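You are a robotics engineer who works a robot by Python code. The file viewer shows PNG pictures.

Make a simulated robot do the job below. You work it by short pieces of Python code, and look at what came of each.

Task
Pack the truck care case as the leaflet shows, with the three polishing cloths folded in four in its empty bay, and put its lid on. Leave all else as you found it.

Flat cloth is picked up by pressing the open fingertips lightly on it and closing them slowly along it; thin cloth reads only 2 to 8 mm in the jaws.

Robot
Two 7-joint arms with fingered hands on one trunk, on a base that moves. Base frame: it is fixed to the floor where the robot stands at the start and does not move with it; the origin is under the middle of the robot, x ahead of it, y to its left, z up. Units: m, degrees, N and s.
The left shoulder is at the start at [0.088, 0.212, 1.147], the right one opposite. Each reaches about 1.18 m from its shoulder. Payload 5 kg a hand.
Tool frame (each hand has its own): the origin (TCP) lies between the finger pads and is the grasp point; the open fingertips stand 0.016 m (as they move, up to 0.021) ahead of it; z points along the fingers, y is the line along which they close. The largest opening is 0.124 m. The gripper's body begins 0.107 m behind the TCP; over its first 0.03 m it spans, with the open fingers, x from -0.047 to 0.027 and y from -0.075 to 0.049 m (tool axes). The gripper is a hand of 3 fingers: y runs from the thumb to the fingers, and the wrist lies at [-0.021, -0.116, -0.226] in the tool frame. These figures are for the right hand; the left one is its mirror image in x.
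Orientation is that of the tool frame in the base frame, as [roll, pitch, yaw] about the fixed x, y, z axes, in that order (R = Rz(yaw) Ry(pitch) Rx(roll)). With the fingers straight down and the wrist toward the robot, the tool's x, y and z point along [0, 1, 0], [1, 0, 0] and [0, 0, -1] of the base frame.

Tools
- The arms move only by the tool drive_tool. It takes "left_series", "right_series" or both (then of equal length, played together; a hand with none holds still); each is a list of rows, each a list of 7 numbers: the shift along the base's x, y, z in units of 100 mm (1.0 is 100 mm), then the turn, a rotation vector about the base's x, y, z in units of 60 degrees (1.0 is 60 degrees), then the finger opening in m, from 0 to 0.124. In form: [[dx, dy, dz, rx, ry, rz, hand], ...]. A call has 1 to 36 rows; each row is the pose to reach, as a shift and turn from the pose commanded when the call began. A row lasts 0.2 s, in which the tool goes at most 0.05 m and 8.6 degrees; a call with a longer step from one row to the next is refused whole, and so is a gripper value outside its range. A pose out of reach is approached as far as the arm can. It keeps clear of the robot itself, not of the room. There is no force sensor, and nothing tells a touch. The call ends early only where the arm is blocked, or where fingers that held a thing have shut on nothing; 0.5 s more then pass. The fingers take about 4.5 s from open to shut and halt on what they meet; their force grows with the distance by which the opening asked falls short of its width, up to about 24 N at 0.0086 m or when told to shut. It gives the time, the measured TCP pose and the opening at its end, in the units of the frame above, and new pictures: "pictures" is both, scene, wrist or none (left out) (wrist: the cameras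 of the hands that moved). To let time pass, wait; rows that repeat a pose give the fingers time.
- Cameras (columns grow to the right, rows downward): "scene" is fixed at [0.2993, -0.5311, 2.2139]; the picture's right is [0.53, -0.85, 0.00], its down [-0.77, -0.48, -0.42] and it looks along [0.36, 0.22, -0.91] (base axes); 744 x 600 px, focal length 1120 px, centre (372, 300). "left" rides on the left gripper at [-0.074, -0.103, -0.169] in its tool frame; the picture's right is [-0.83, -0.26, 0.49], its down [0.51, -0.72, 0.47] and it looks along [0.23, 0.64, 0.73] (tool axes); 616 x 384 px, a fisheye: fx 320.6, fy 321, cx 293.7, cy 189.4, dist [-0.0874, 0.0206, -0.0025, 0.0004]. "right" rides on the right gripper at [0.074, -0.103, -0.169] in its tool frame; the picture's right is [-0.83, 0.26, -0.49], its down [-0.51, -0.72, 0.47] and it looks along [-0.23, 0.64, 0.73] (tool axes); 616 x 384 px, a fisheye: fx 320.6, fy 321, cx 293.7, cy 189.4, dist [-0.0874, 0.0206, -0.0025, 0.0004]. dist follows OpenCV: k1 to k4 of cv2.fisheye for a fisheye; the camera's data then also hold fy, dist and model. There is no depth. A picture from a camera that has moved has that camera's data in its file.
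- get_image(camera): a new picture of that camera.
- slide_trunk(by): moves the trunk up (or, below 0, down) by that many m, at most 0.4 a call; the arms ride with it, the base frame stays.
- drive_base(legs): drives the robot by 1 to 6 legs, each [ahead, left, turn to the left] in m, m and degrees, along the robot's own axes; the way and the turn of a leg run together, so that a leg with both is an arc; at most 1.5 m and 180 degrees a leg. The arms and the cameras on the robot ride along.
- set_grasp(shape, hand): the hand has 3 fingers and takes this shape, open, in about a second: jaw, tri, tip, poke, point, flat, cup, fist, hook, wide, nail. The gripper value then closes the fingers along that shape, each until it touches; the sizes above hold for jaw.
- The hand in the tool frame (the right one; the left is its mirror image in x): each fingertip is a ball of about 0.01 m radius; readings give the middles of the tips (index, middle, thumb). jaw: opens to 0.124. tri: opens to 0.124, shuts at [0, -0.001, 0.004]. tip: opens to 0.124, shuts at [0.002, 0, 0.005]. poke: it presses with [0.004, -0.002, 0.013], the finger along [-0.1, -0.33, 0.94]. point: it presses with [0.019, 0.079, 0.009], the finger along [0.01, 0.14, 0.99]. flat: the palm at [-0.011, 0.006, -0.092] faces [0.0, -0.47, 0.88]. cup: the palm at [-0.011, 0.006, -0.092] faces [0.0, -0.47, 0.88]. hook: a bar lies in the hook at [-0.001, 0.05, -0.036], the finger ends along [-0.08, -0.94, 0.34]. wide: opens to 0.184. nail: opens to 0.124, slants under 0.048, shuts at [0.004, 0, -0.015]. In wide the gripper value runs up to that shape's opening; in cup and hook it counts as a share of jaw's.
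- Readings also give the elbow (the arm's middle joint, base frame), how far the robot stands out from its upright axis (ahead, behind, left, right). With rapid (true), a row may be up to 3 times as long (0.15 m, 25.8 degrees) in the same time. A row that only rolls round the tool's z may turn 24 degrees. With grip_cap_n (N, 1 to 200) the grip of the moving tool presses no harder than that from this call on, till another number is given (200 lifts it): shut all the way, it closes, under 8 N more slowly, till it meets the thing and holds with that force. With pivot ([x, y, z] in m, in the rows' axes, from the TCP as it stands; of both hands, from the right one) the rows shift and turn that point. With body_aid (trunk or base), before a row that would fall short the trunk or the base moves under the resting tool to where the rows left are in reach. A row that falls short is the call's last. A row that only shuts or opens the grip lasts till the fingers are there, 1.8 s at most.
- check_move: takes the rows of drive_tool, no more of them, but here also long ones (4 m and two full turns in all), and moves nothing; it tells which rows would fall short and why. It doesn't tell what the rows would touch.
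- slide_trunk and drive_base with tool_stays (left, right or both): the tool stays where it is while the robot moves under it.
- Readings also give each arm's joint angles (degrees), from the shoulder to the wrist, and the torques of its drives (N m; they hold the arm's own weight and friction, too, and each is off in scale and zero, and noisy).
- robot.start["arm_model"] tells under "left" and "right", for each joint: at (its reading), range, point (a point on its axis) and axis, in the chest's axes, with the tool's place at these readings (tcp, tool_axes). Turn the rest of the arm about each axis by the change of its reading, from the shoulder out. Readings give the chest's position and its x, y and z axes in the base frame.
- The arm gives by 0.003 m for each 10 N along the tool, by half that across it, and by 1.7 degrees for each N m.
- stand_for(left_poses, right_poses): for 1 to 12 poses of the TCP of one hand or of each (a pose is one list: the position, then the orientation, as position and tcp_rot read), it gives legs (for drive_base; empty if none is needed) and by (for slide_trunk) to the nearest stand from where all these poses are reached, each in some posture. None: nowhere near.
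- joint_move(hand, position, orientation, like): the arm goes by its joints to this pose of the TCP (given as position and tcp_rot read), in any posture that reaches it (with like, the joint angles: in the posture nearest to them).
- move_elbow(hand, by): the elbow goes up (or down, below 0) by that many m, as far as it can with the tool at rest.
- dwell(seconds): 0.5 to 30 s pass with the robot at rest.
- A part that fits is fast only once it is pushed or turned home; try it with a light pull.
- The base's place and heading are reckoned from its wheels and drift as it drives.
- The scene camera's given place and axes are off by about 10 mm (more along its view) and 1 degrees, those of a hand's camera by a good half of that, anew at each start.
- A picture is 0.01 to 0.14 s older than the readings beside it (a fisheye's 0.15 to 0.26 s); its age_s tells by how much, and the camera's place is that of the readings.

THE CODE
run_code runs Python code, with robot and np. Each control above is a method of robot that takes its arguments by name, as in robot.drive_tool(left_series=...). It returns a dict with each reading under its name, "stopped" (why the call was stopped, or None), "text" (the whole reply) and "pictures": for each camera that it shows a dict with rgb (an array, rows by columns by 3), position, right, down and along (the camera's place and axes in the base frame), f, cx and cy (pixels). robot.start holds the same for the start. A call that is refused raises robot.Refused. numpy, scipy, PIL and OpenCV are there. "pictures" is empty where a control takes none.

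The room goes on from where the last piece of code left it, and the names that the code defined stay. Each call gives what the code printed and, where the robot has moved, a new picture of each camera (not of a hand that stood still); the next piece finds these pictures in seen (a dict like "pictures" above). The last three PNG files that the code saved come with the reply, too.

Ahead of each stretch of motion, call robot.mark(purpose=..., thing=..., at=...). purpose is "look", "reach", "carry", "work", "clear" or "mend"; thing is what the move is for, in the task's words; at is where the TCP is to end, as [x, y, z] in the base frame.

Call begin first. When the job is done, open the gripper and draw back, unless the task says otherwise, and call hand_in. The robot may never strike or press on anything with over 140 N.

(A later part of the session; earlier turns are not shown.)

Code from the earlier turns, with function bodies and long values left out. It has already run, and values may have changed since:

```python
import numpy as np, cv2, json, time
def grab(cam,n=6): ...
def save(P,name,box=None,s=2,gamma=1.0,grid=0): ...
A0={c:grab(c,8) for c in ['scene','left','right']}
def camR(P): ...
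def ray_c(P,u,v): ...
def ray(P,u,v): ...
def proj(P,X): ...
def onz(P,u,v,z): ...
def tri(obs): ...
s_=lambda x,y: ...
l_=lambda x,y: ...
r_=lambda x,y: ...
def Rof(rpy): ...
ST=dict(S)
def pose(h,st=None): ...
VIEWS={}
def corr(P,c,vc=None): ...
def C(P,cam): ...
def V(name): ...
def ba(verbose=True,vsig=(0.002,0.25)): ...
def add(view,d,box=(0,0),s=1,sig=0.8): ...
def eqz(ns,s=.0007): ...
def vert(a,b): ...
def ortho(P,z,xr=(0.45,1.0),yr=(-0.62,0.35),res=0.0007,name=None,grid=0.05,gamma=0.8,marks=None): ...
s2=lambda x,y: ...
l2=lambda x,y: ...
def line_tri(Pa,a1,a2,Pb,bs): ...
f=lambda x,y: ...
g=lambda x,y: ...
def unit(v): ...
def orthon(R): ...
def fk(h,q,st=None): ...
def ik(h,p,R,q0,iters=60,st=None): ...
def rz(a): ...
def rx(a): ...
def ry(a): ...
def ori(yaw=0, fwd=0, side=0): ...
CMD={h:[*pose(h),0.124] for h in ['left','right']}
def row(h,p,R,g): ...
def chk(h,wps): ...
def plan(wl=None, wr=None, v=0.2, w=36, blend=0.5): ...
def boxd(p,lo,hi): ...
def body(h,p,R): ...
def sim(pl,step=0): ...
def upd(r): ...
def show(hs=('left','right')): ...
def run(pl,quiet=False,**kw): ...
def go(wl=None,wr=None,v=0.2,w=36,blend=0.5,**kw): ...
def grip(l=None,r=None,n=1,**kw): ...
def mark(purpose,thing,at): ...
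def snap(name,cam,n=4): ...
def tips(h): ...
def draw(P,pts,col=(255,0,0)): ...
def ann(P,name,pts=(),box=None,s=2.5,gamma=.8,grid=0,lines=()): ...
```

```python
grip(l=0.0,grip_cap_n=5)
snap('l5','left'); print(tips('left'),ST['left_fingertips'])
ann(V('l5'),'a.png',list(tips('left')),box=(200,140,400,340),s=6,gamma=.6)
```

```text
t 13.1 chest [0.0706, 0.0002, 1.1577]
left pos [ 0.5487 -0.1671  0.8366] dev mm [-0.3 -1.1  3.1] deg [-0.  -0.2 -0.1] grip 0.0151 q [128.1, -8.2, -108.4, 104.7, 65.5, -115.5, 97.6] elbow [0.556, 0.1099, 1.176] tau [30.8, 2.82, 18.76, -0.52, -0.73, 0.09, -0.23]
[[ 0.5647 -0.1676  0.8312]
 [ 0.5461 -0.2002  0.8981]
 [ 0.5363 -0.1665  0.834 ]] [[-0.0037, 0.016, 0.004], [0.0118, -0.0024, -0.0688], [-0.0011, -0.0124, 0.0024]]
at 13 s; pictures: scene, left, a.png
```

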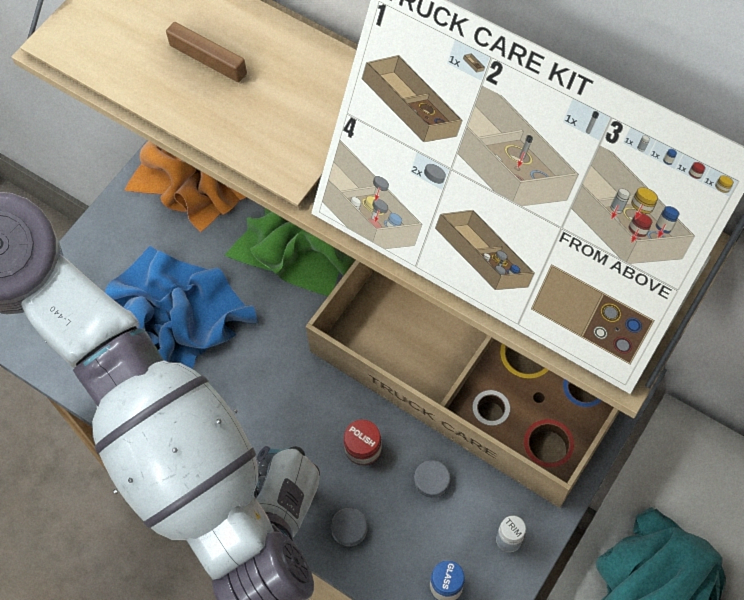

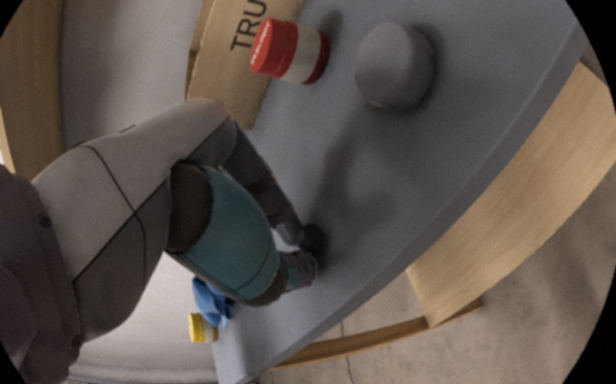

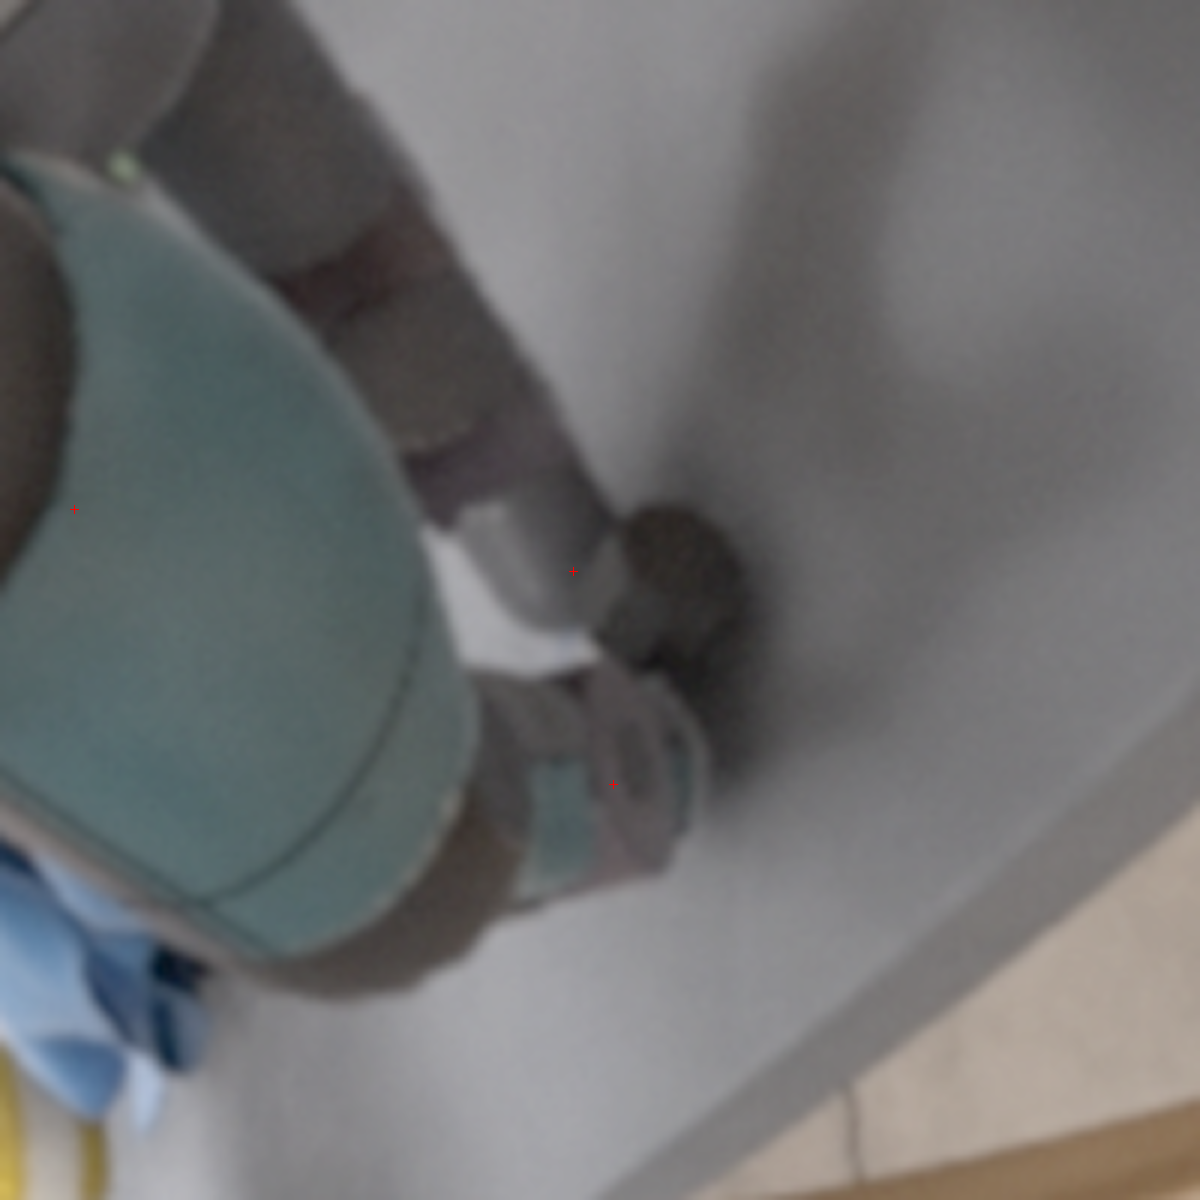

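```python
mark('carry','tyre gauge',[.838,-.427,.885])
go([([.549,-.166,.86],None,0.,.035)],blend=.3)
snap('l6','left'); print(tips('left'),ST['left_fingertips'])
ann(V('l6'),'a.png',list(tips('left')),box=(200,140,400,340),s=6,gamma=.6)
snap('r6','right');ann(V('r6'),'b.png',list(tips('left')),box=(0,0,200,160),s=5,gamma=.7)
```

```text
STOPPED stopped in row 6 (left hand): the held thing left the tool; the commanded pose is now the measured one time: 14.8
left_position: [0.5493, -0.1656, 0.8606]
left_tcp_rot: [-180.0, -38.0, 89.9]
left_grip_width: 0.0008
left_shape: tip
left_fingertips: [[-0.0028, 0.0106, 0.0045], [0.0136, -0.0044, -0.0567], [-0.0001, -0.0093, 0.0029]]
left_joint angles: [130.2, -7.8, -107.4, 105.5, 67.5, -115.4, 97.1]
left_joint torques: [33.95, 3.86, 20.16, -3.55, -0.99, -0.81, -0.38]
left_elbow: [0.554, 0.113, 1.1981]
right_position: [0.4341, -0.5422, 0.9597]
right_tcp_rot: [179.8, 0.2, 90.2]
right_grip_width: 0.1238
right_shape: jaw
right_fingertips: [[0.0085, 0.0708, 0.0042], [-0.0166, 0.072, 0.0048], [0.0006, -0.072, 0.0015]]
right_joint angles: [43.7, 145.4, -51.7, 134.8, 35.9, 3.3, 84.6]
right_joint torques: [8.03, 29.62, 9.62, -7.96, 0.08, 0.44, -0.23]
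right_elbow: [0.0391, -0.5071, 1.525]
left joints allow a turn about the tool's z of: [200.0, -40.0]
trunk travel left (down, up): [-0.342, 0.222]
robot x, y, heading: [-0.0035, 0.0012, -0.2]
stands out: [0.64, 0.29, 0.29, 0.64]
chest position: [0.0706, 0.0, 1.1604]
chest axes: [[0.839, 0.0, -0.5442], [-0.0001, 1.0, -0.0001], [0.5442, 0.0001, 0.839]]
stopped in row 6 (left hand): the held thing left the tool; the commanded pose is now the measured one
left pos [ 0.5493 -0.1656  0.8606] dev mm [0.3 0.4 0.6] deg [-0.   0.  -0.1] grip 0.0008 q [130.2, -7.8, -107.4, 105.5, 67.5, -115.4, 97.1] elbow [0.554, 0.113, 1.1981] tau [33.95, 3.86, 20.16, -3.55, -0.99, -0.81, -0.38]
Traceback (most recent call last):
  File "code17", line 3, in <module>
    go([([.549,-.166,.86],None,0.,.035)],blend=.3)
    ~~^^^^^^^^^^^^^^^^^^^^^^^^^^^^^^^^^^^^^^^^^^^^
  File "code8", line 73, in go
    def go(wl=None,wr=None,v=0.2,w=36,blend=0.5,**kw): return run(plan(wl,wr,v,w,blend),**kw)
                                                              ~~~^^^^^^^^^^^^^^^^^^^^^^^^^^^^
  File "code8", line 69, in run
    raise RuntimeError('stopped')
RuntimeError: stopped
at 15 s; pictures: scene, left
```

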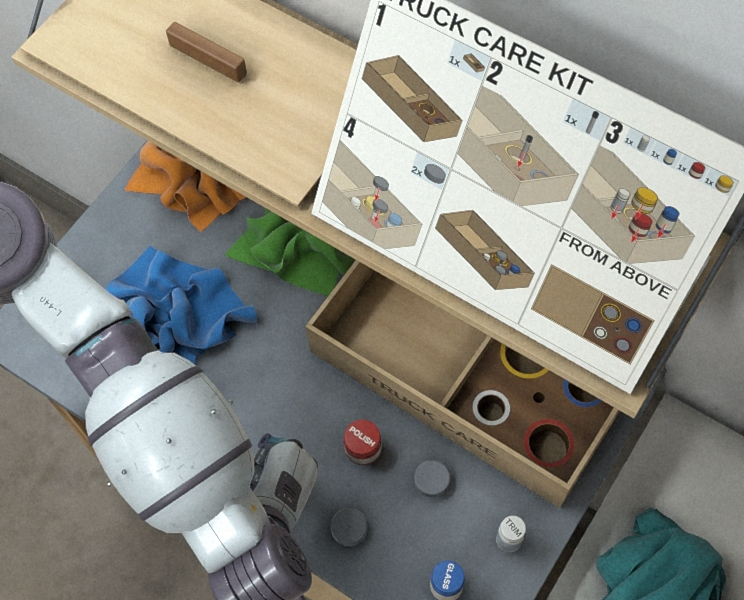

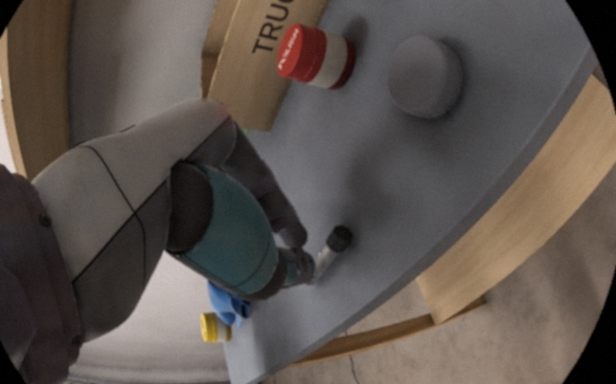

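```python
snap('l6','left')
h=onz(C(VIEWS['l6'][1],'left'),339,238.5,0.8285); print('head',h)
save(V('l6'),'b.png',box=(270,190,390,310),s=8,gamma=.6,grid=10)
mark('mend','tyre gauge',[.551,-.166,.82])
r=robot.set_grasp(shape='nail',hand='left'); upd(r); CMD['left'][2]=ST['left_grip_width']
go([([.551,-.168,.856],ori(0,0,28),.026,.1,1.2)],quiet=True)
if ST['left_grip_width']>.03: grip(l=.026)
show(['left'])
snap('l7','left'); print(tips('left'),ST['left_fingertips'])
ann(V('l7'),'a.png',list(tips('left')),box=(200,140,400,340),s=6,gamma=.6)
```

```text
head [ 0.5536 -0.1773  0.8285]
left pos [ 0.5512 -0.1676  0.8562] dev mm [0.2 0.4 0.2] deg [-0.1  0.  -0.1] grip 0.0288 q [124.5, -2.0, -101.4, 110.0, 59.9, -115.0, 98.9] elbow [0.565, 0.1601, 1.1539] tau [33.95, 0.06, 21.81, 0.78, -0.99, -0.25, -0.2]
[[ 0.5739 -0.1779  0.8676]
 [ 0.5471 -0.183   0.9129]
 [ 0.5253 -0.1781  0.8701]] [[-0.0037, 0.0227, -0.0149], [0.0129, -0.0041, -0.0573], [-0.0028, -0.0259, -0.0172]]
at 18 s; pictures: scene, left, b.png, a.png
```

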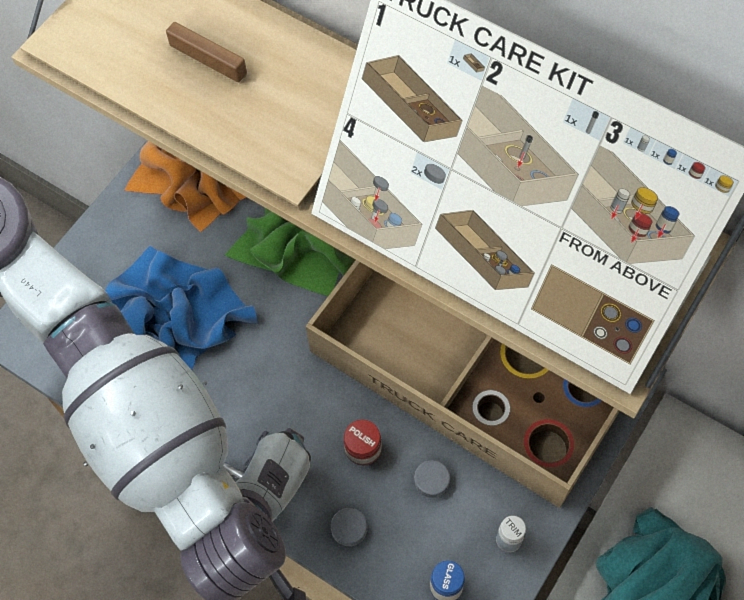

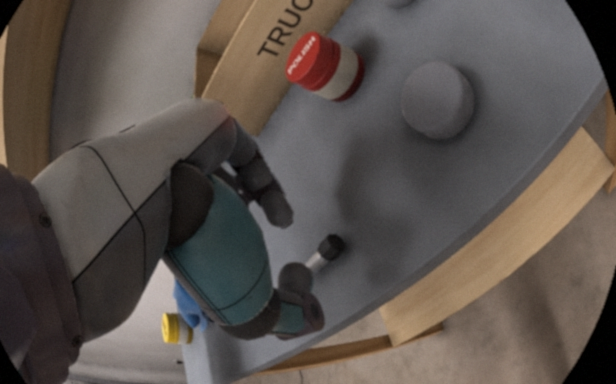

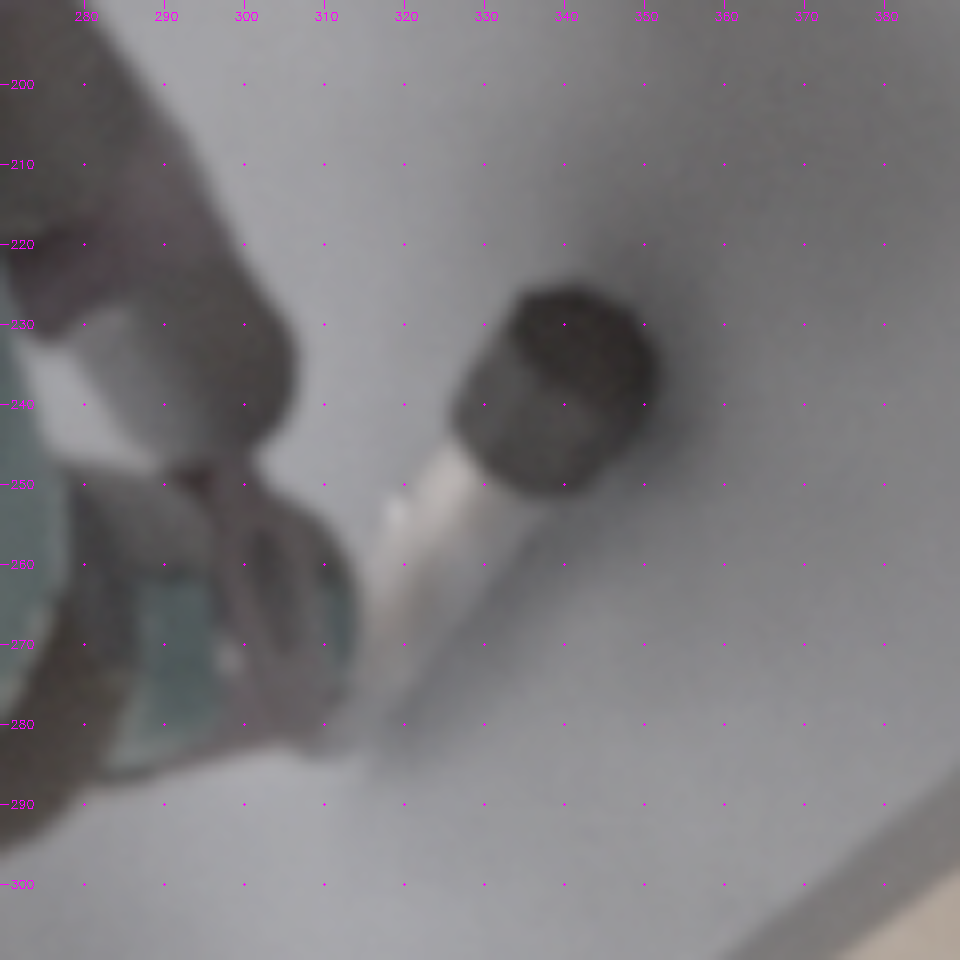

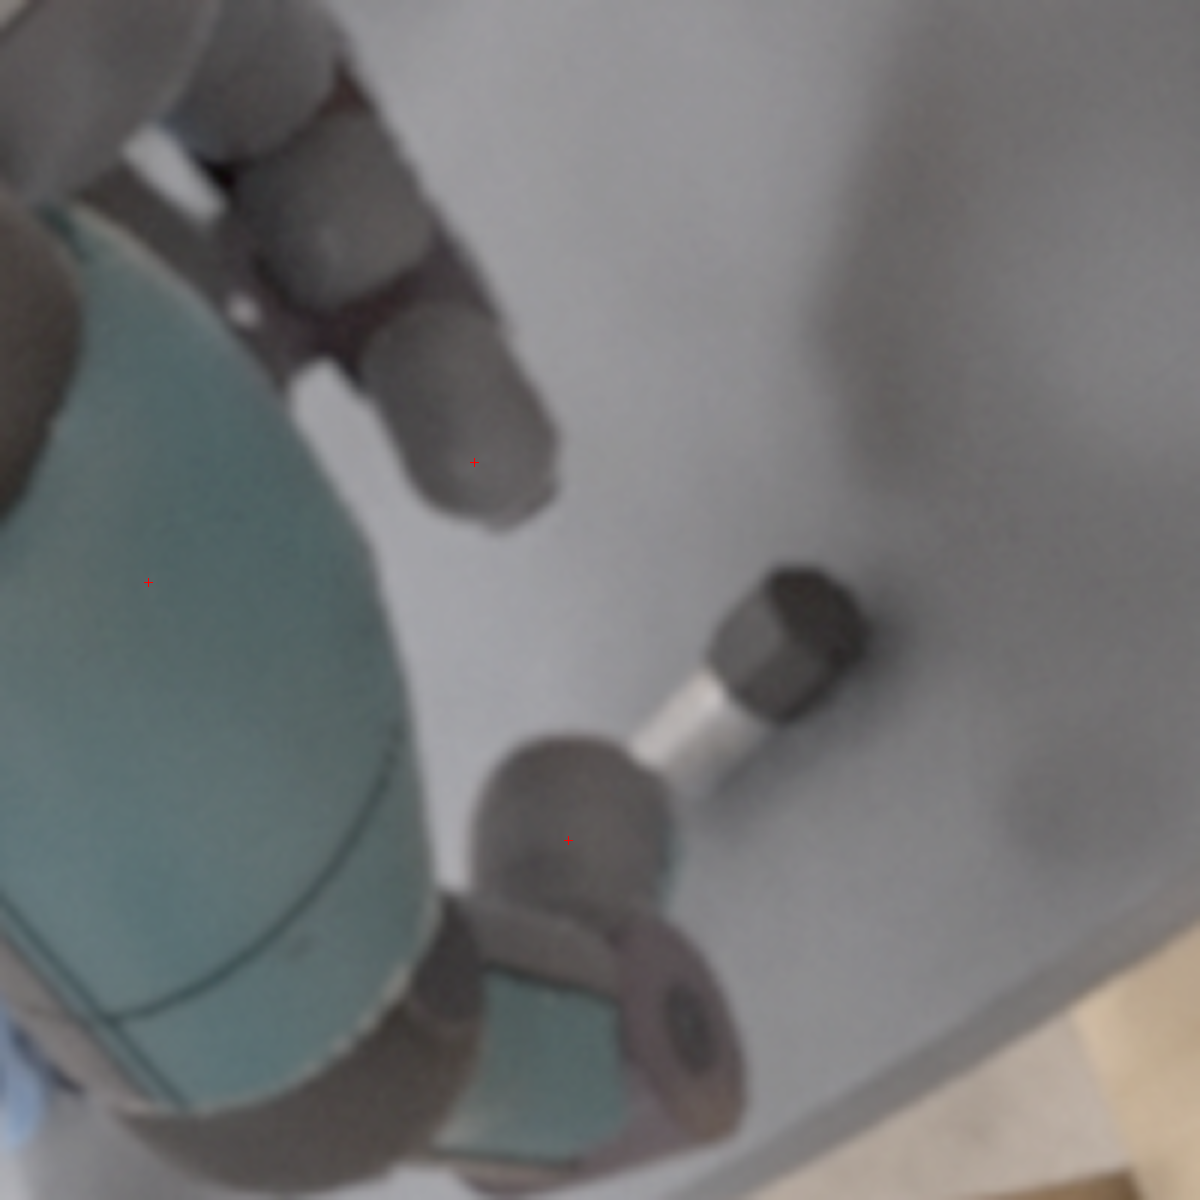

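```python
Pa=C(VIEWS['l7'][1],'left')
hh=onz(Pa,200+786/6-.5,140+648/6-.5,0.8285); print('head',hh, 'shaft',onz(Pa,200+680/6-.5,140+755/6-.5,0.828))
Rg=ori(4,2.5,28)
mid=np.array([-.0033,-.0012,-.0158])
pg=np.array([hh[0],-.1755,.8305])-Rg@mid; print(pg)
mark('mend','tyre gauge',pg)
go([(pg+[0,-.002,.012],Rg,.028,.06),(pg,None,.028,.03)],blend=.3)
snap('l8','left'); print(tips('left'),ST['left_fingertips'])
ann(V('l8'),'a.png',list(tips('left')),box=(200,140,400,340),s=6,gamma=.6)
```

```text
head [ 0.5539 -0.176   0.8285] shaft [ 0.5537 -0.1522  0.828 ]
[ 0.555  -0.1651  0.8182]
t 19.8 chest [0.0702, 0.0002, 1.1606]
left pos [ 0.5547 -0.1652  0.8197] dev mm [-0.3 -0.1  1.5] deg [ 0.  -0.1 -0.1] grip 0.0273 q [122.9, -3.5, -105.6, 107.8, 58.5, -114.9, 104.4] elbow [0.5631, 0.148, 1.139] tau [31.88, -0.46, 19.71, -0.36, -0.69, 0.02, -0.08]
[[ 0.5782 -0.174   0.8306]
 [ 0.5492 -0.1812  0.8761]
 [ 0.529  -0.1775  0.8324]] [[-0.0045, 0.0233, -0.0136], [0.0129, -0.0041, -0.0573], [-0.0028, -0.0259, -0.0172]]
at 20 s; pictures: scene, left, a.png
```

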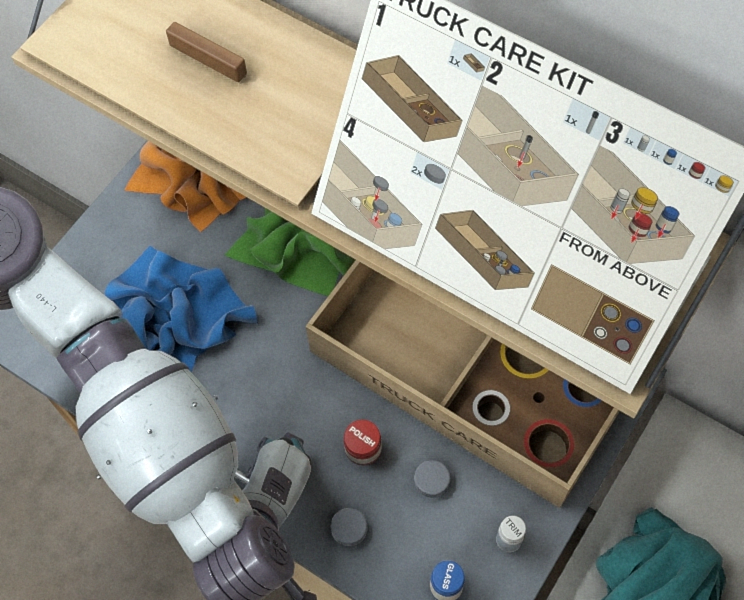

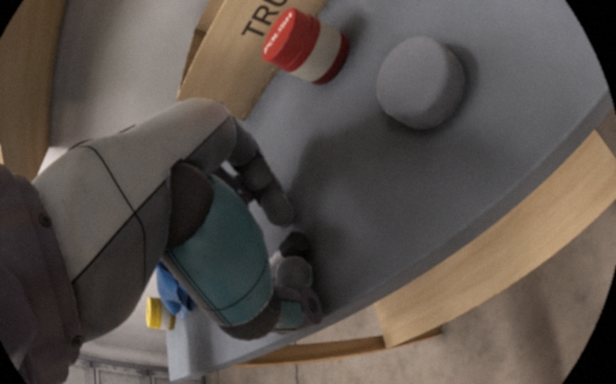

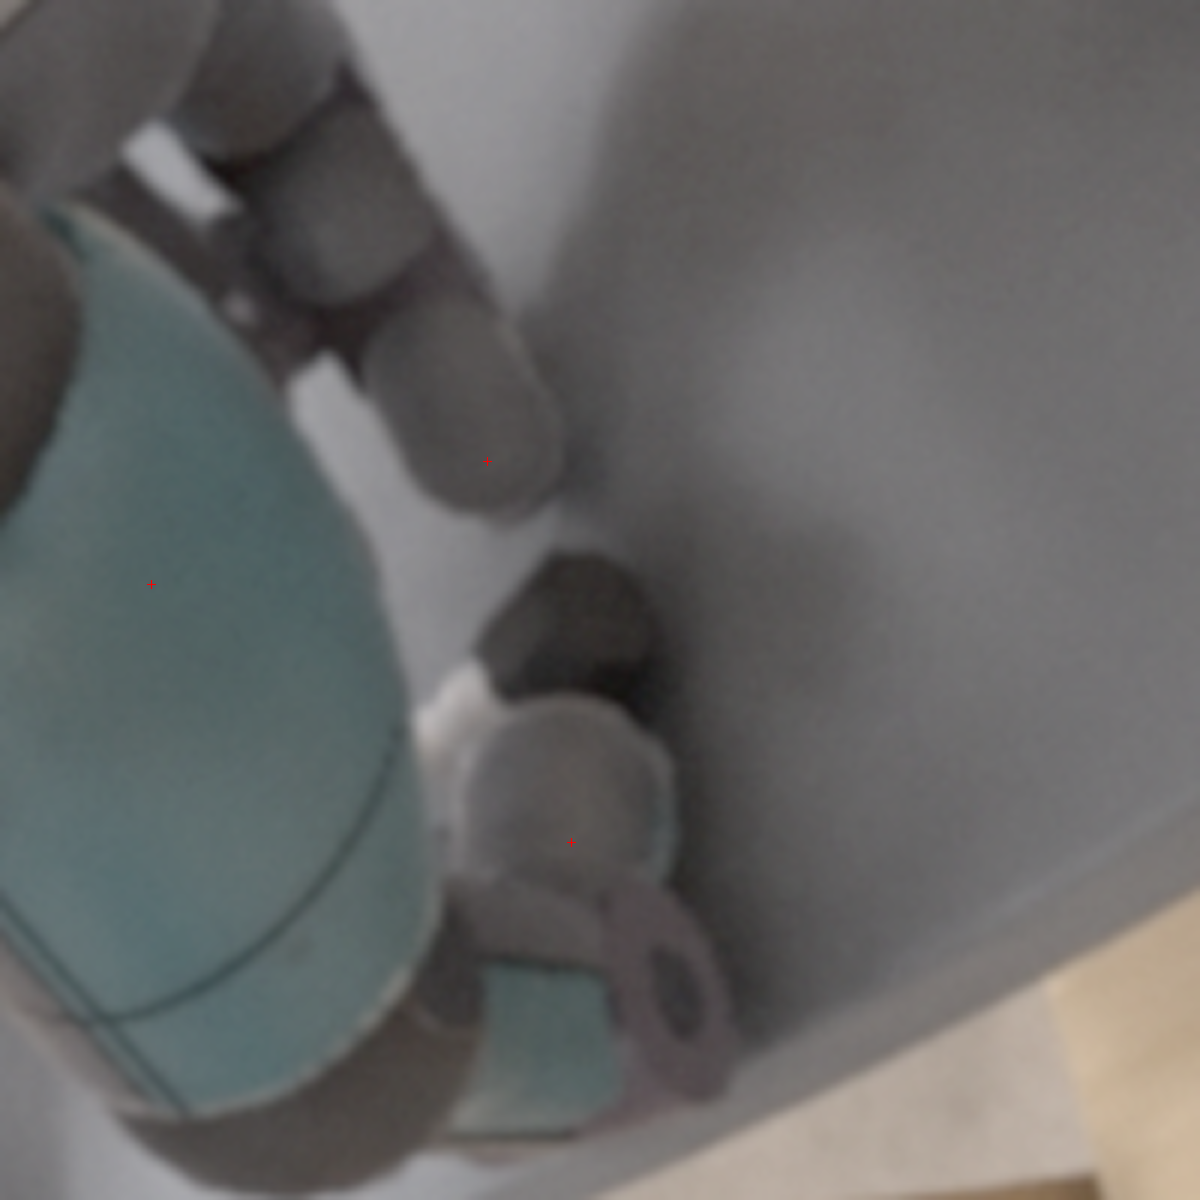

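```python
grip(l=0.0,n=2,grip_cap_n=5)
snap('l9','left'); print(tips('left'),ST['left_fingertips'])
ann(V('l9'),'a.png',list(tips('left')),box=(200,140,400,340),s=6,gamma=.6)
```

```text
t 21.7 chest [0.0704, 0.0, 1.1606]
left pos [ 0.5552 -0.1657  0.8196] dev mm [ 0.2 -0.6  1.4] deg [ 0.  -0.1 -0.1] grip 0.0116 q [122.9, -3.5, -105.6, 107.8, 58.5, -114.8, 104.4] elbow [0.5631, 0.148, 1.139] tau [31.04, -0.05, 19.83, 0.2, -0.38, 0.14, -0.45]
[[ 0.5697 -0.1773  0.83  ]
 [ 0.5499 -0.1854  0.8832]
 [ 0.5385 -0.1773  0.8323]] [[-0.0065, 0.0141, -0.0145], [0.013, -0.0038, -0.0654], [-0.0029, -0.0169, -0.0168]]
at 22 s; pictures: scene, left, a.png
```

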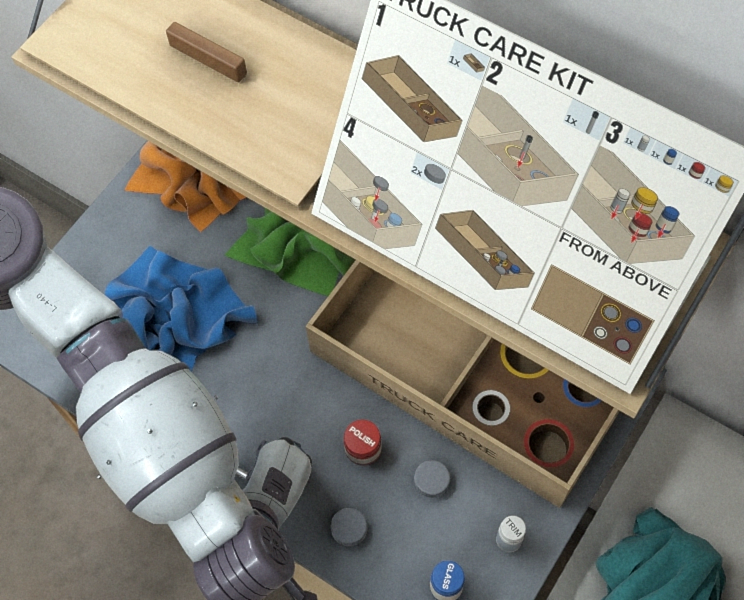

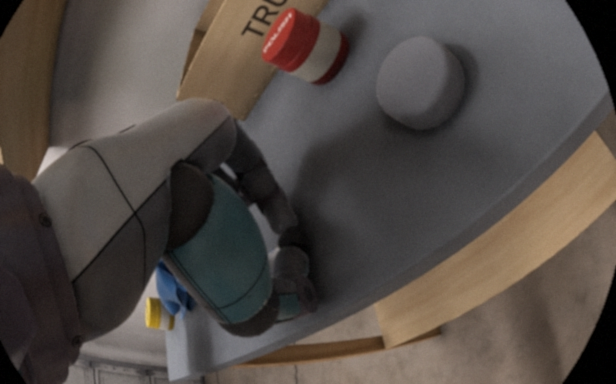

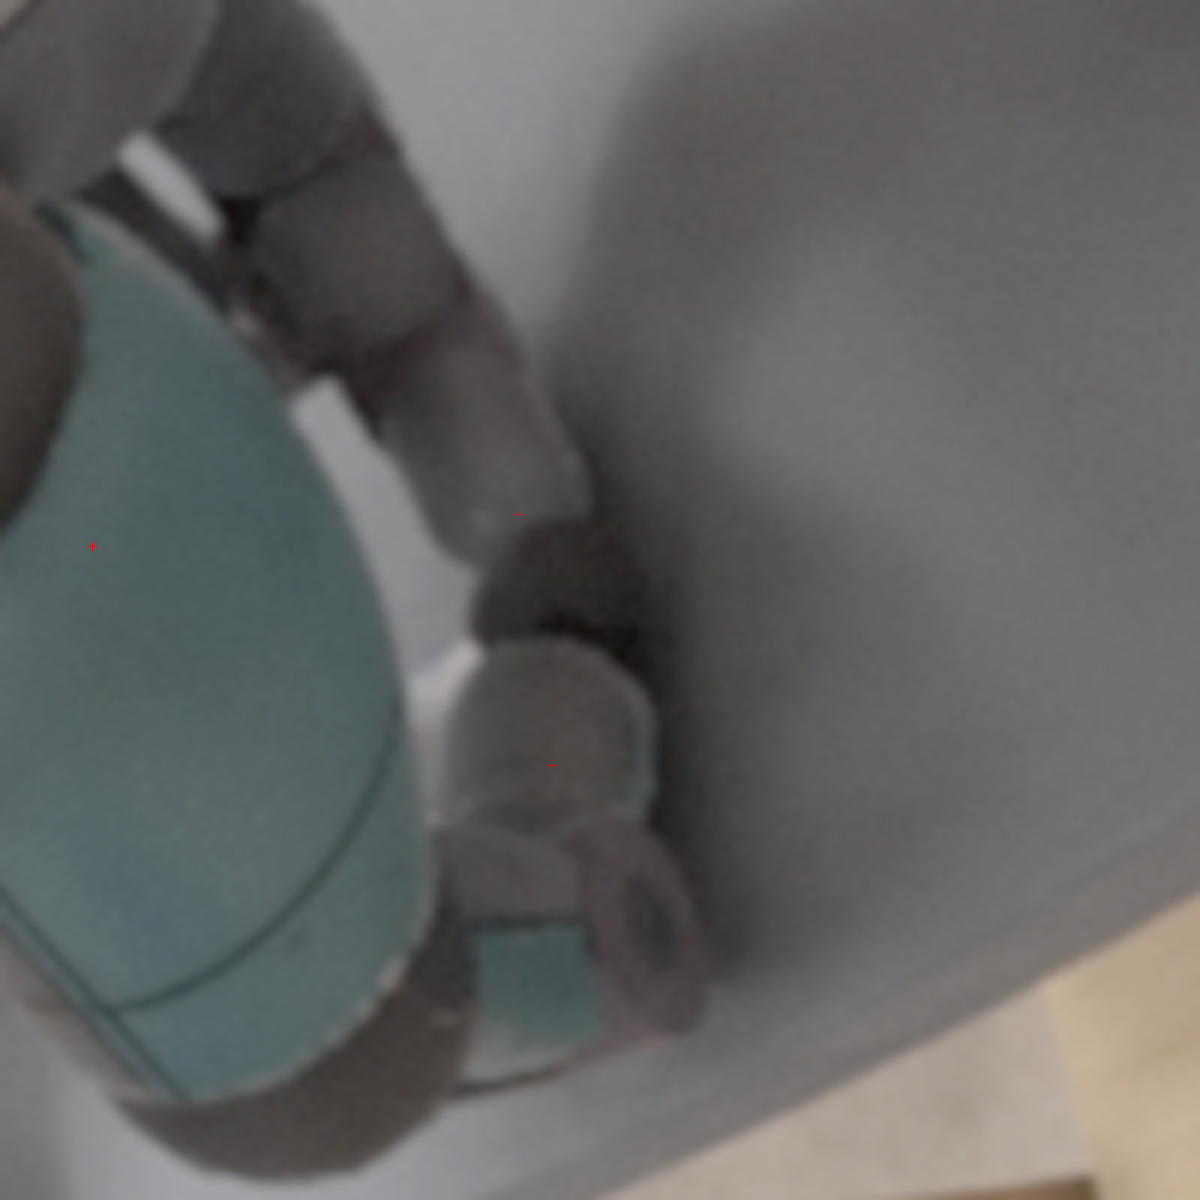

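```python
mark('carry','tyre gauge',[.838,-.427,.9])
p=CMD['left'][0]
run({'left':[(p+[0,0,d],CMD['left'][1],0.) for d in [.002,.006,.013,.021,.029,.037,.042]]})
snap('l10','left'); print(tips('left'),ST['left_fingertips'])
ann(V('l10'),'a.png',list(tips('left')),box=(200,140,400,340),s=6,gamma=.6)
snap('s10','scene');ann(V('s10'),'b.png',list(tips('left')),box=(180,400,340,560),s=6,gamma=.7)
```

```text
STOPPED stopped in row 7 (left hand): the held thing left the tool; the commanded pose is now the measured one time: 23.6
left_position: [0.5549, -0.1654, 0.8597]
left_tcp_rot: [177.3, -28.1, 95.1]
left_grip_width: 0.0
left_shape: nail
left_fingertips: [[-0.0059, 0.0071, -0.0139], [0.0131, -0.0038, -0.0574], [-0.0013, -0.0093, -0.0161]]
left_joint angles: [126.6, -3.3, -103.8, 108.9, 62.4, -115.1, 104.0]
left_joint torques: [33.46, 0.56, 21.22, -2.42, -0.91, -0.58, -0.27]
left_elbow: [0.562, 0.1499, 1.1739]
right_position: [0.4336, -0.5427, 0.9593]
right_tcp_rot: [179.8, 0.2, 90.2]
right_grip_width: 0.1238
right_shape: jaw
right_fingertips: [[0.0085, 0.0708, 0.0042], [-0.0166, 0.072, 0.0048], [0.0006, -0.072, 0.0015]]
right_joint angles: [43.6, 144.9, -51.7, 134.8, 35.8, 2.9, 84.5]
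right_joint torques: [8.52, 29.89, 10.01, -8.02, 0.06, 0.57, -0.21]
right_elbow: [0.039, -0.5099, 1.5247]
left joints allow a turn about the tool's z of: [240.0, -60.0]
trunk travel left (down, up): [-0.344, 0.219]
robot x, y, heading: [-0.0036, 0.0012, -0.2]
stands out: [0.64, 0.29, 0.28, 0.64]
chest position: [0.0702, -0.0005, 1.1629]
chest axes: [[0.8403, 0.0002, -0.5422], [0.0, 1.0, 0.0003], [0.5422, -0.0003, 0.8403]]
stopped in row 7 (left hand): the held thing left the tool; the commanded pose is now the measured one
left pos [ 0.5549 -0.1654  0.8597] dev mm [-0.1 -0.3 -0.5] deg [ 0.1  0.1 -0.2] grip 0.0 q [126.6, -3.3, -103.8, 108.9, 62.4, -115.1, 104.0] elbow [0.562, 0.1499, 1.1739] tau [33.46, 0.56, 21.22, -2.42, -0.91, -0.58, -0.27]
Traceback (most recent call last):
  File "code21", line 4, in <module>
    run({'left':[(p+[0,0,d],CMD['left'][1],0.) for d in [.002,.006,.013,.021,.029,.037,.042]]})
    ~~~^^^^^^^^^^^^^^^^^^^^^^^^^^^^^^^^^^^^^^^^^^^^^^^^^^^^^^^^^^^^^^^^^^^^^^^^^^^^^^^^^^^^^^^^
  File "code8", line 69, in run
    raise RuntimeError('stopped')
RuntimeError: stopped
at 24 s; pictures: scene, left
```

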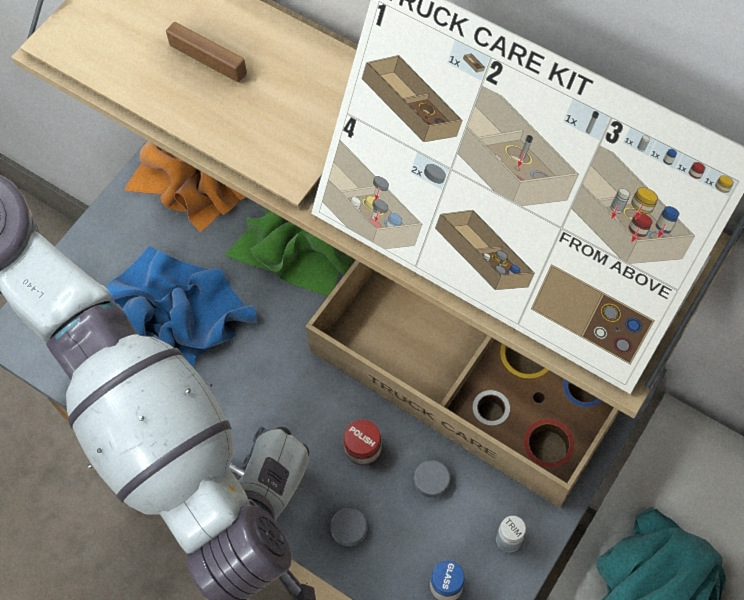

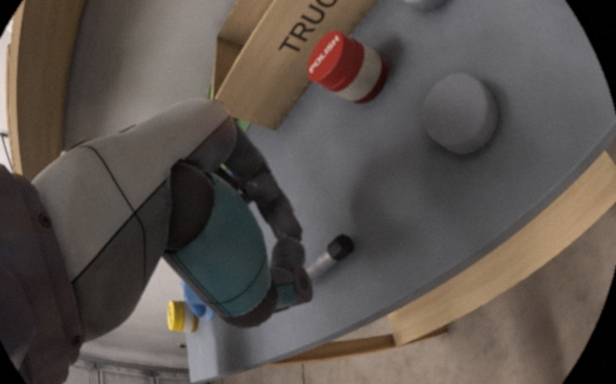

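```python
snap('l10','left'); snap('s10','scene')
save(V('l10'),'a.png',box=(280,200,380,300),s=10,gamma=.6,grid=10)
save(V('s10'),'b.png',box=(200,440,280,510),s=10,gamma=.7,grid=10)
Pa=C(VIEWS['l10'][1],'left')
ortho(Pa,0.8285,xr=(.5,.62),yr=(-.22,-.09),res=.00015,grid=.01,name='c.png',gamma=.6);
```

```text
at 24 s; pictures: a.png, b.png, c.png
```

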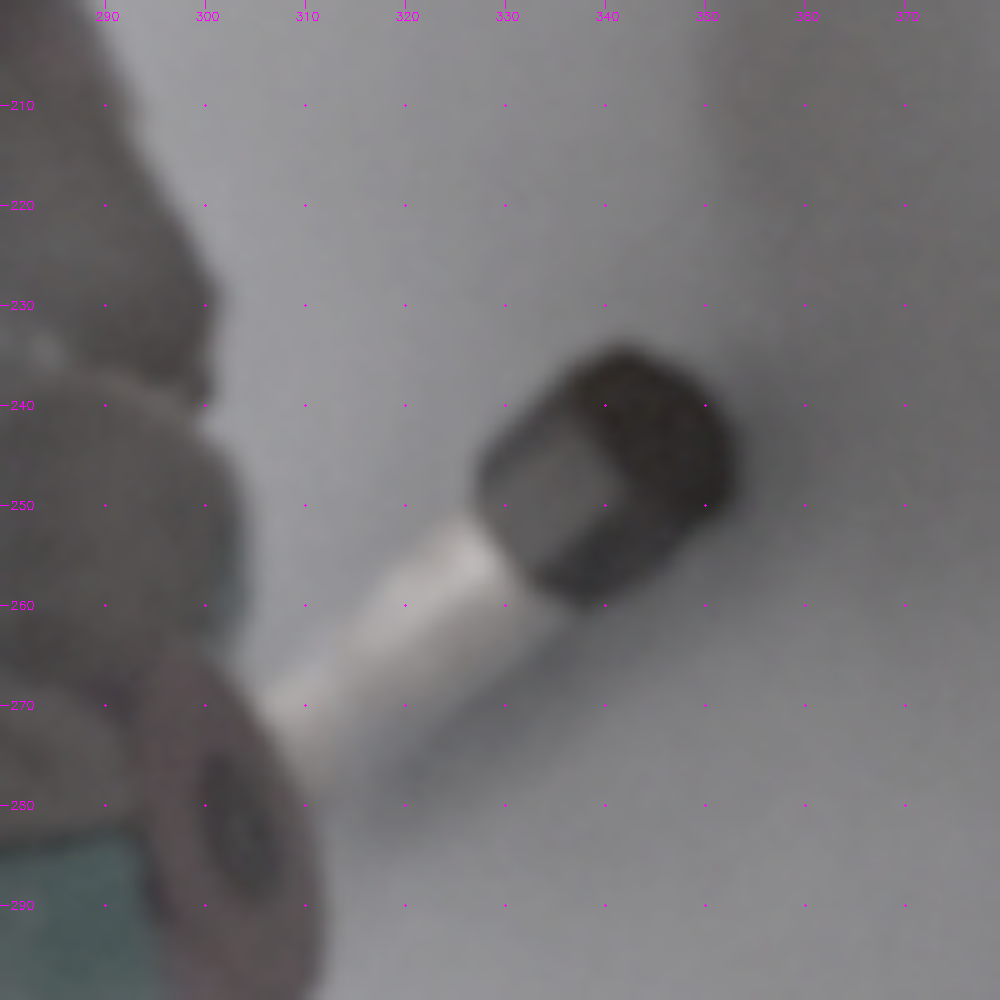

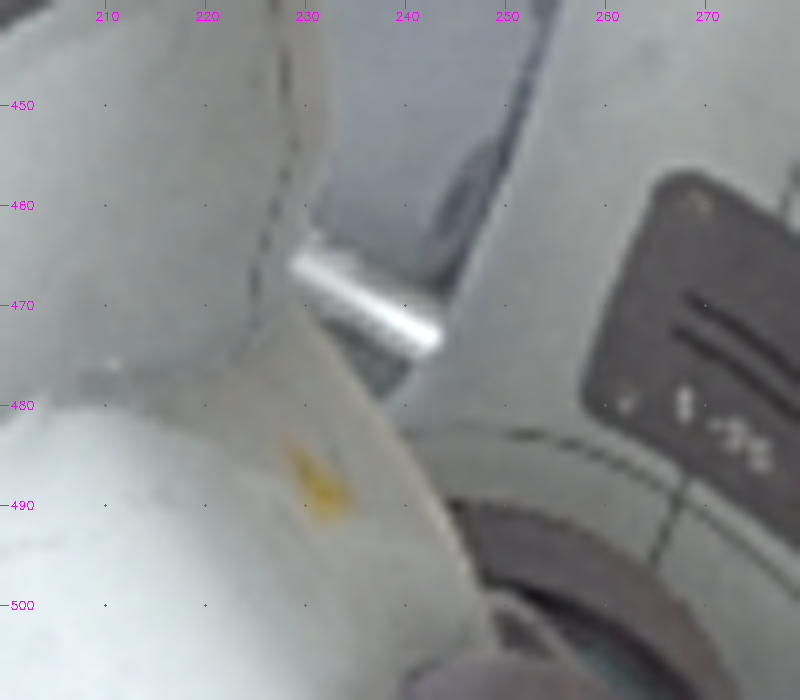

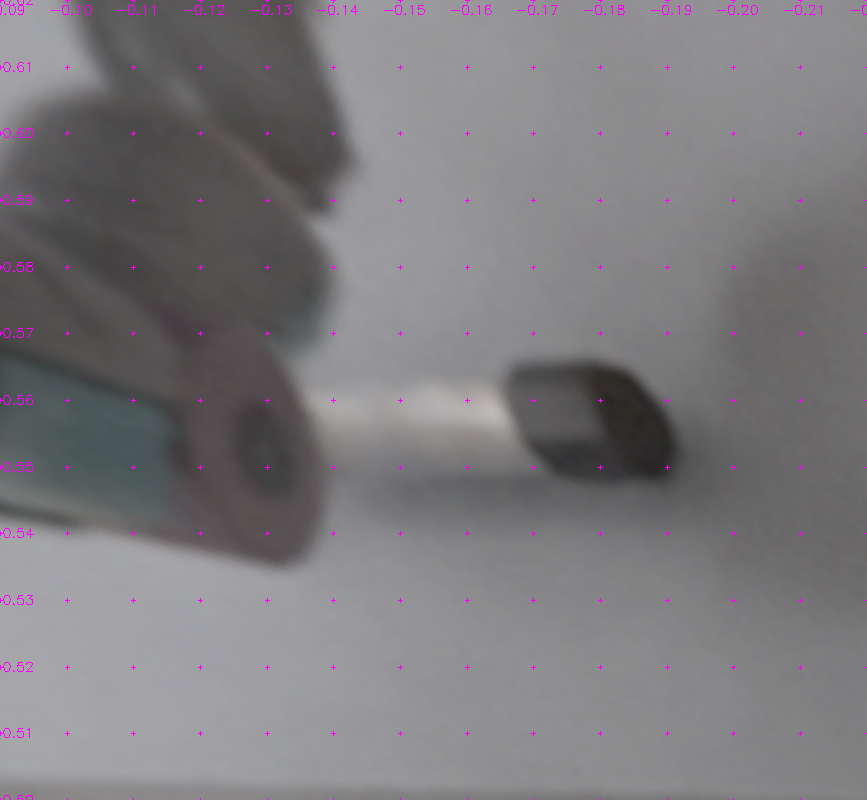

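```python
Rg=ori(1.5,0,0)
pg=np.array([.5558,-.145,.8295])-Rg@mid; print(pg)
mark('mend','tyre gauge',pg)
go([(pg+[0,0,.025],Rg,.024,.1,1.0),(pg+[0,0,.008],None,.024,.05)],blend=.3)
snap('l11','left'); print(tips('left'),ST['left_fingertips'])
ann(V('l11'),'a.png',list(tips('left')),box=(200,140,400,340),s=6,gamma=.6)
Pa=C(VIEWS['l11'][1],'left')
ortho(Pa,0.8285,xr=(.5,.62),yr=(-.22,-.09),res=.00015,grid=.01,name='c.png',gamma=.6);
```

```text
[ 0.5569 -0.1417  0.8137]
t 26.4 chest [0.0704, -0.0001, 1.163]
left pos [ 0.557  -0.1417  0.8224] dev mm [ 0.1 -0.   0.7] deg [-0.1 -0.   0.1] grip 0.0242 q [125.0, 13.3, -106.1, 123.7, 49.2, -91.6, 116.4] elbow [0.5611, 0.2879, 1.1601] tau [34.29, -0.05, 20.31, -0.72, -1.27, -0.09, -0.4]
[[ 0.5785 -0.1458  0.8361]
 [ 0.5522 -0.1289  0.8787]
 [ 0.5339 -0.1459  0.8388]] [[-0.0047, 0.0214, -0.0137], [0.0128, -0.0044, -0.0563], [-0.0036, -0.0232, -0.0164]]
at 26 s; pictures: scene, left, a.png, c.png
```

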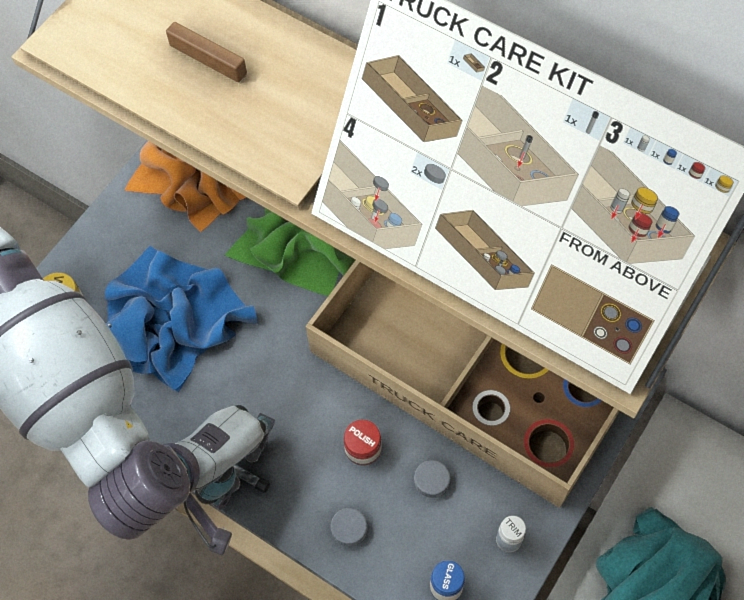

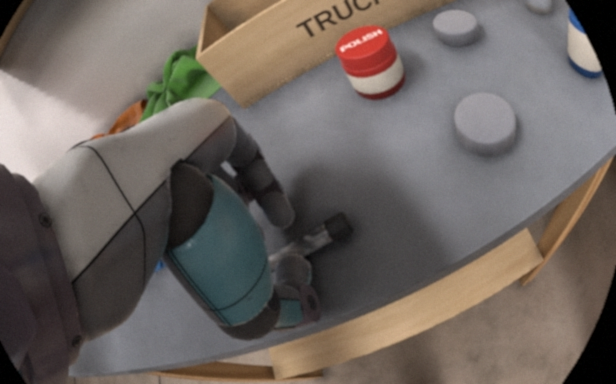

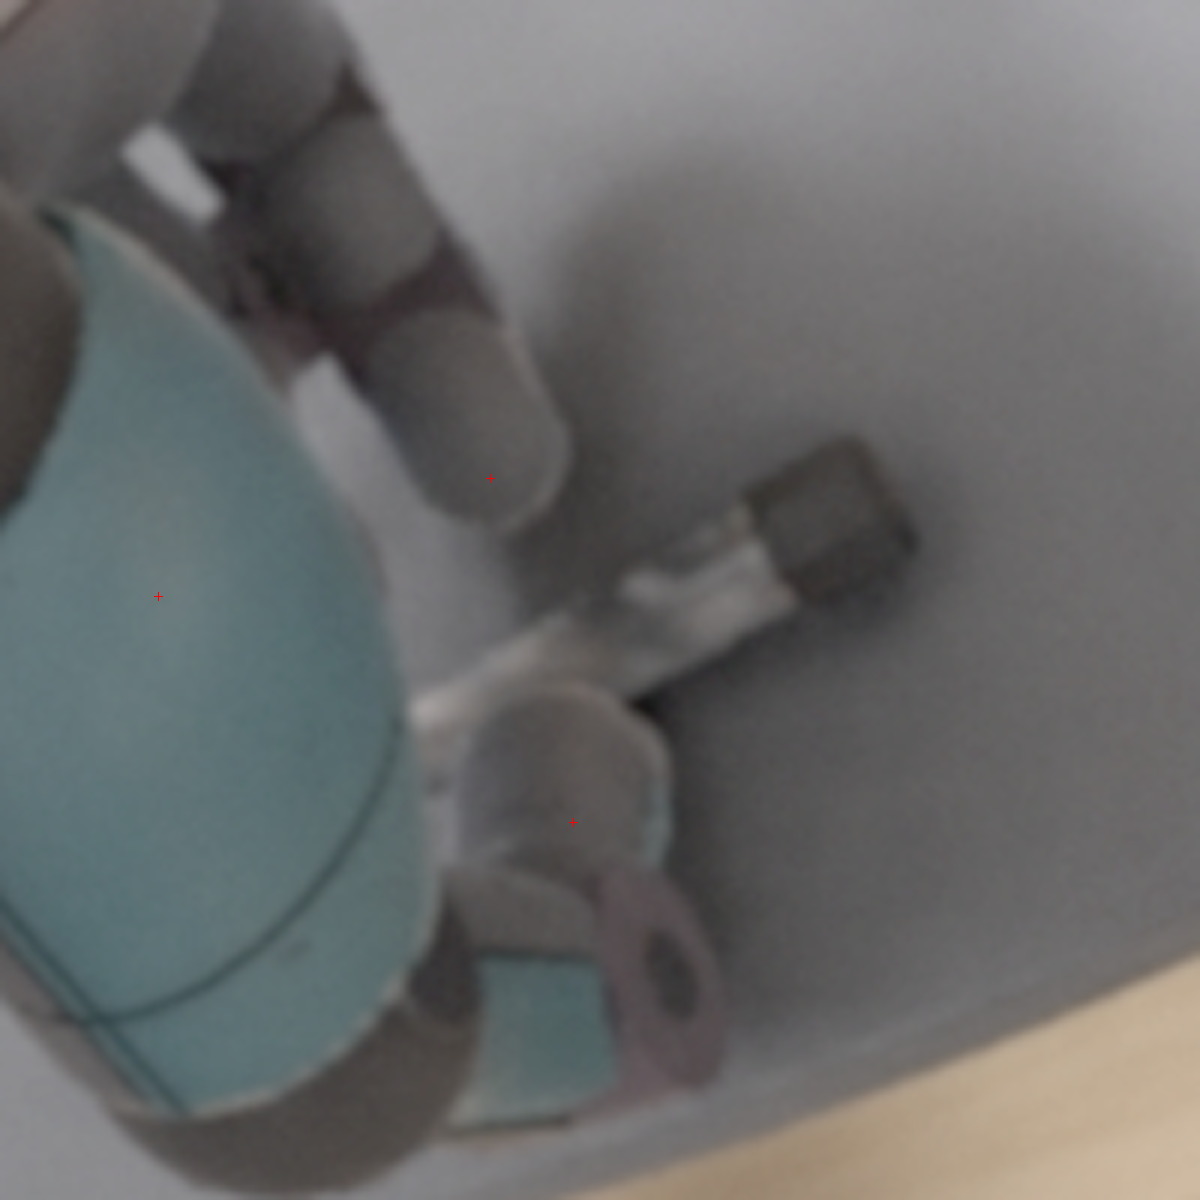

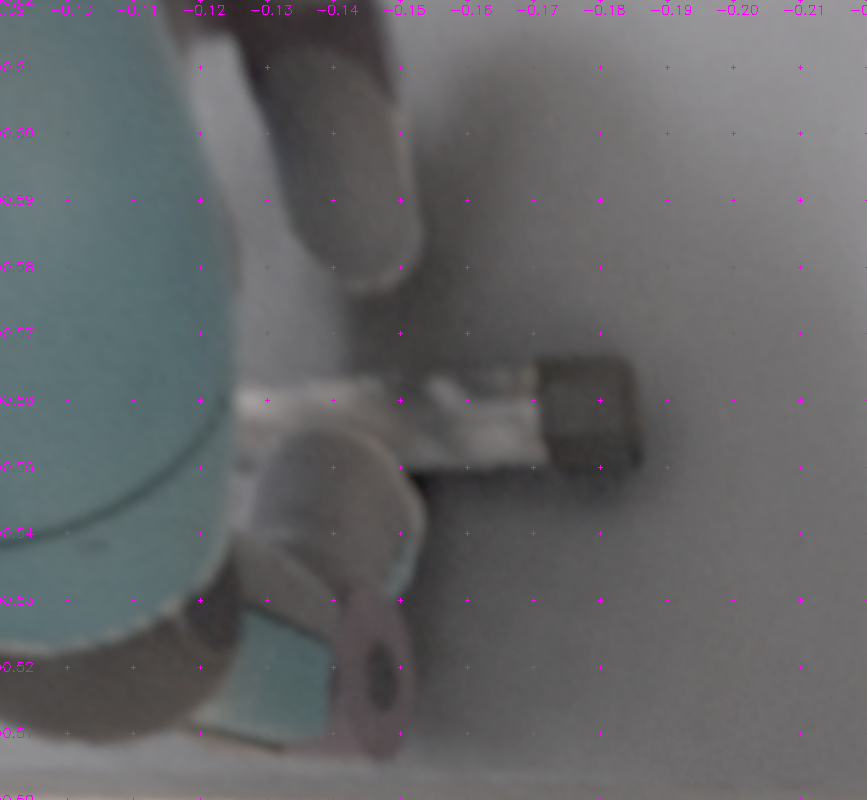

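```python
go([([.5575,-.1417,.8145],ori(2.5,0,0),.024,.03)],blend=.2)
print(tips('left'))
grip(l=0.0,n=2,grip_cap_n=5)
snap('l12','left'); print(tips('left'),ST['left_fingertips'])
ann(V('l12'),'a.png',list(tips('left')),box=(200,140,400,340),s=6,gamma=.6)
```

```text
t 27.3 chest [0.0702, -0.0, 1.163]
left pos [ 0.5574 -0.1414  0.8149] dev mm [-0.1  0.3  0.4] deg [-0.1 -0.1 -0.1] grip 0.0245 q [124.2, 13.1, -106.5, 123.4, 48.5, -92.0, 117.2] elbow [0.561, 0.2859, 1.1538] tau [33.69, 0.56, 21.41, 1.65, -0.61, 0.12, -0.25]
[[ 0.5797 -0.1458  0.8297]
 [ 0.5524 -0.1287  0.8712]
 [ 0.5343 -0.1459  0.8313]]
t 29.2 chest [0.0703, -0.0001, 1.1629]
left pos [ 0.5571 -0.1414  0.8145] dev mm [-0.4  0.3  0. ] deg [-0.1 -0.  -0.2] grip 0.0073 q [124.2, 13.1, -106.5, 123.4, 48.5, -92.0, 117.2] elbow [0.5611, 0.286, 1.153] tau [34.43, 2.06, 20.57, 0.32, -1.15, 0.06, -0.26]
[[ 0.5692 -0.1468  0.8297]
 [ 0.5528 -0.1284  0.8804]
 [ 0.542  -0.1457  0.8312]] [[-0.0059, 0.0119, -0.0152], [0.013, -0.0038, -0.0659], [-0.0037, -0.0153, -0.0167]]
at 29 s; pictures: scene, left, a.png
```

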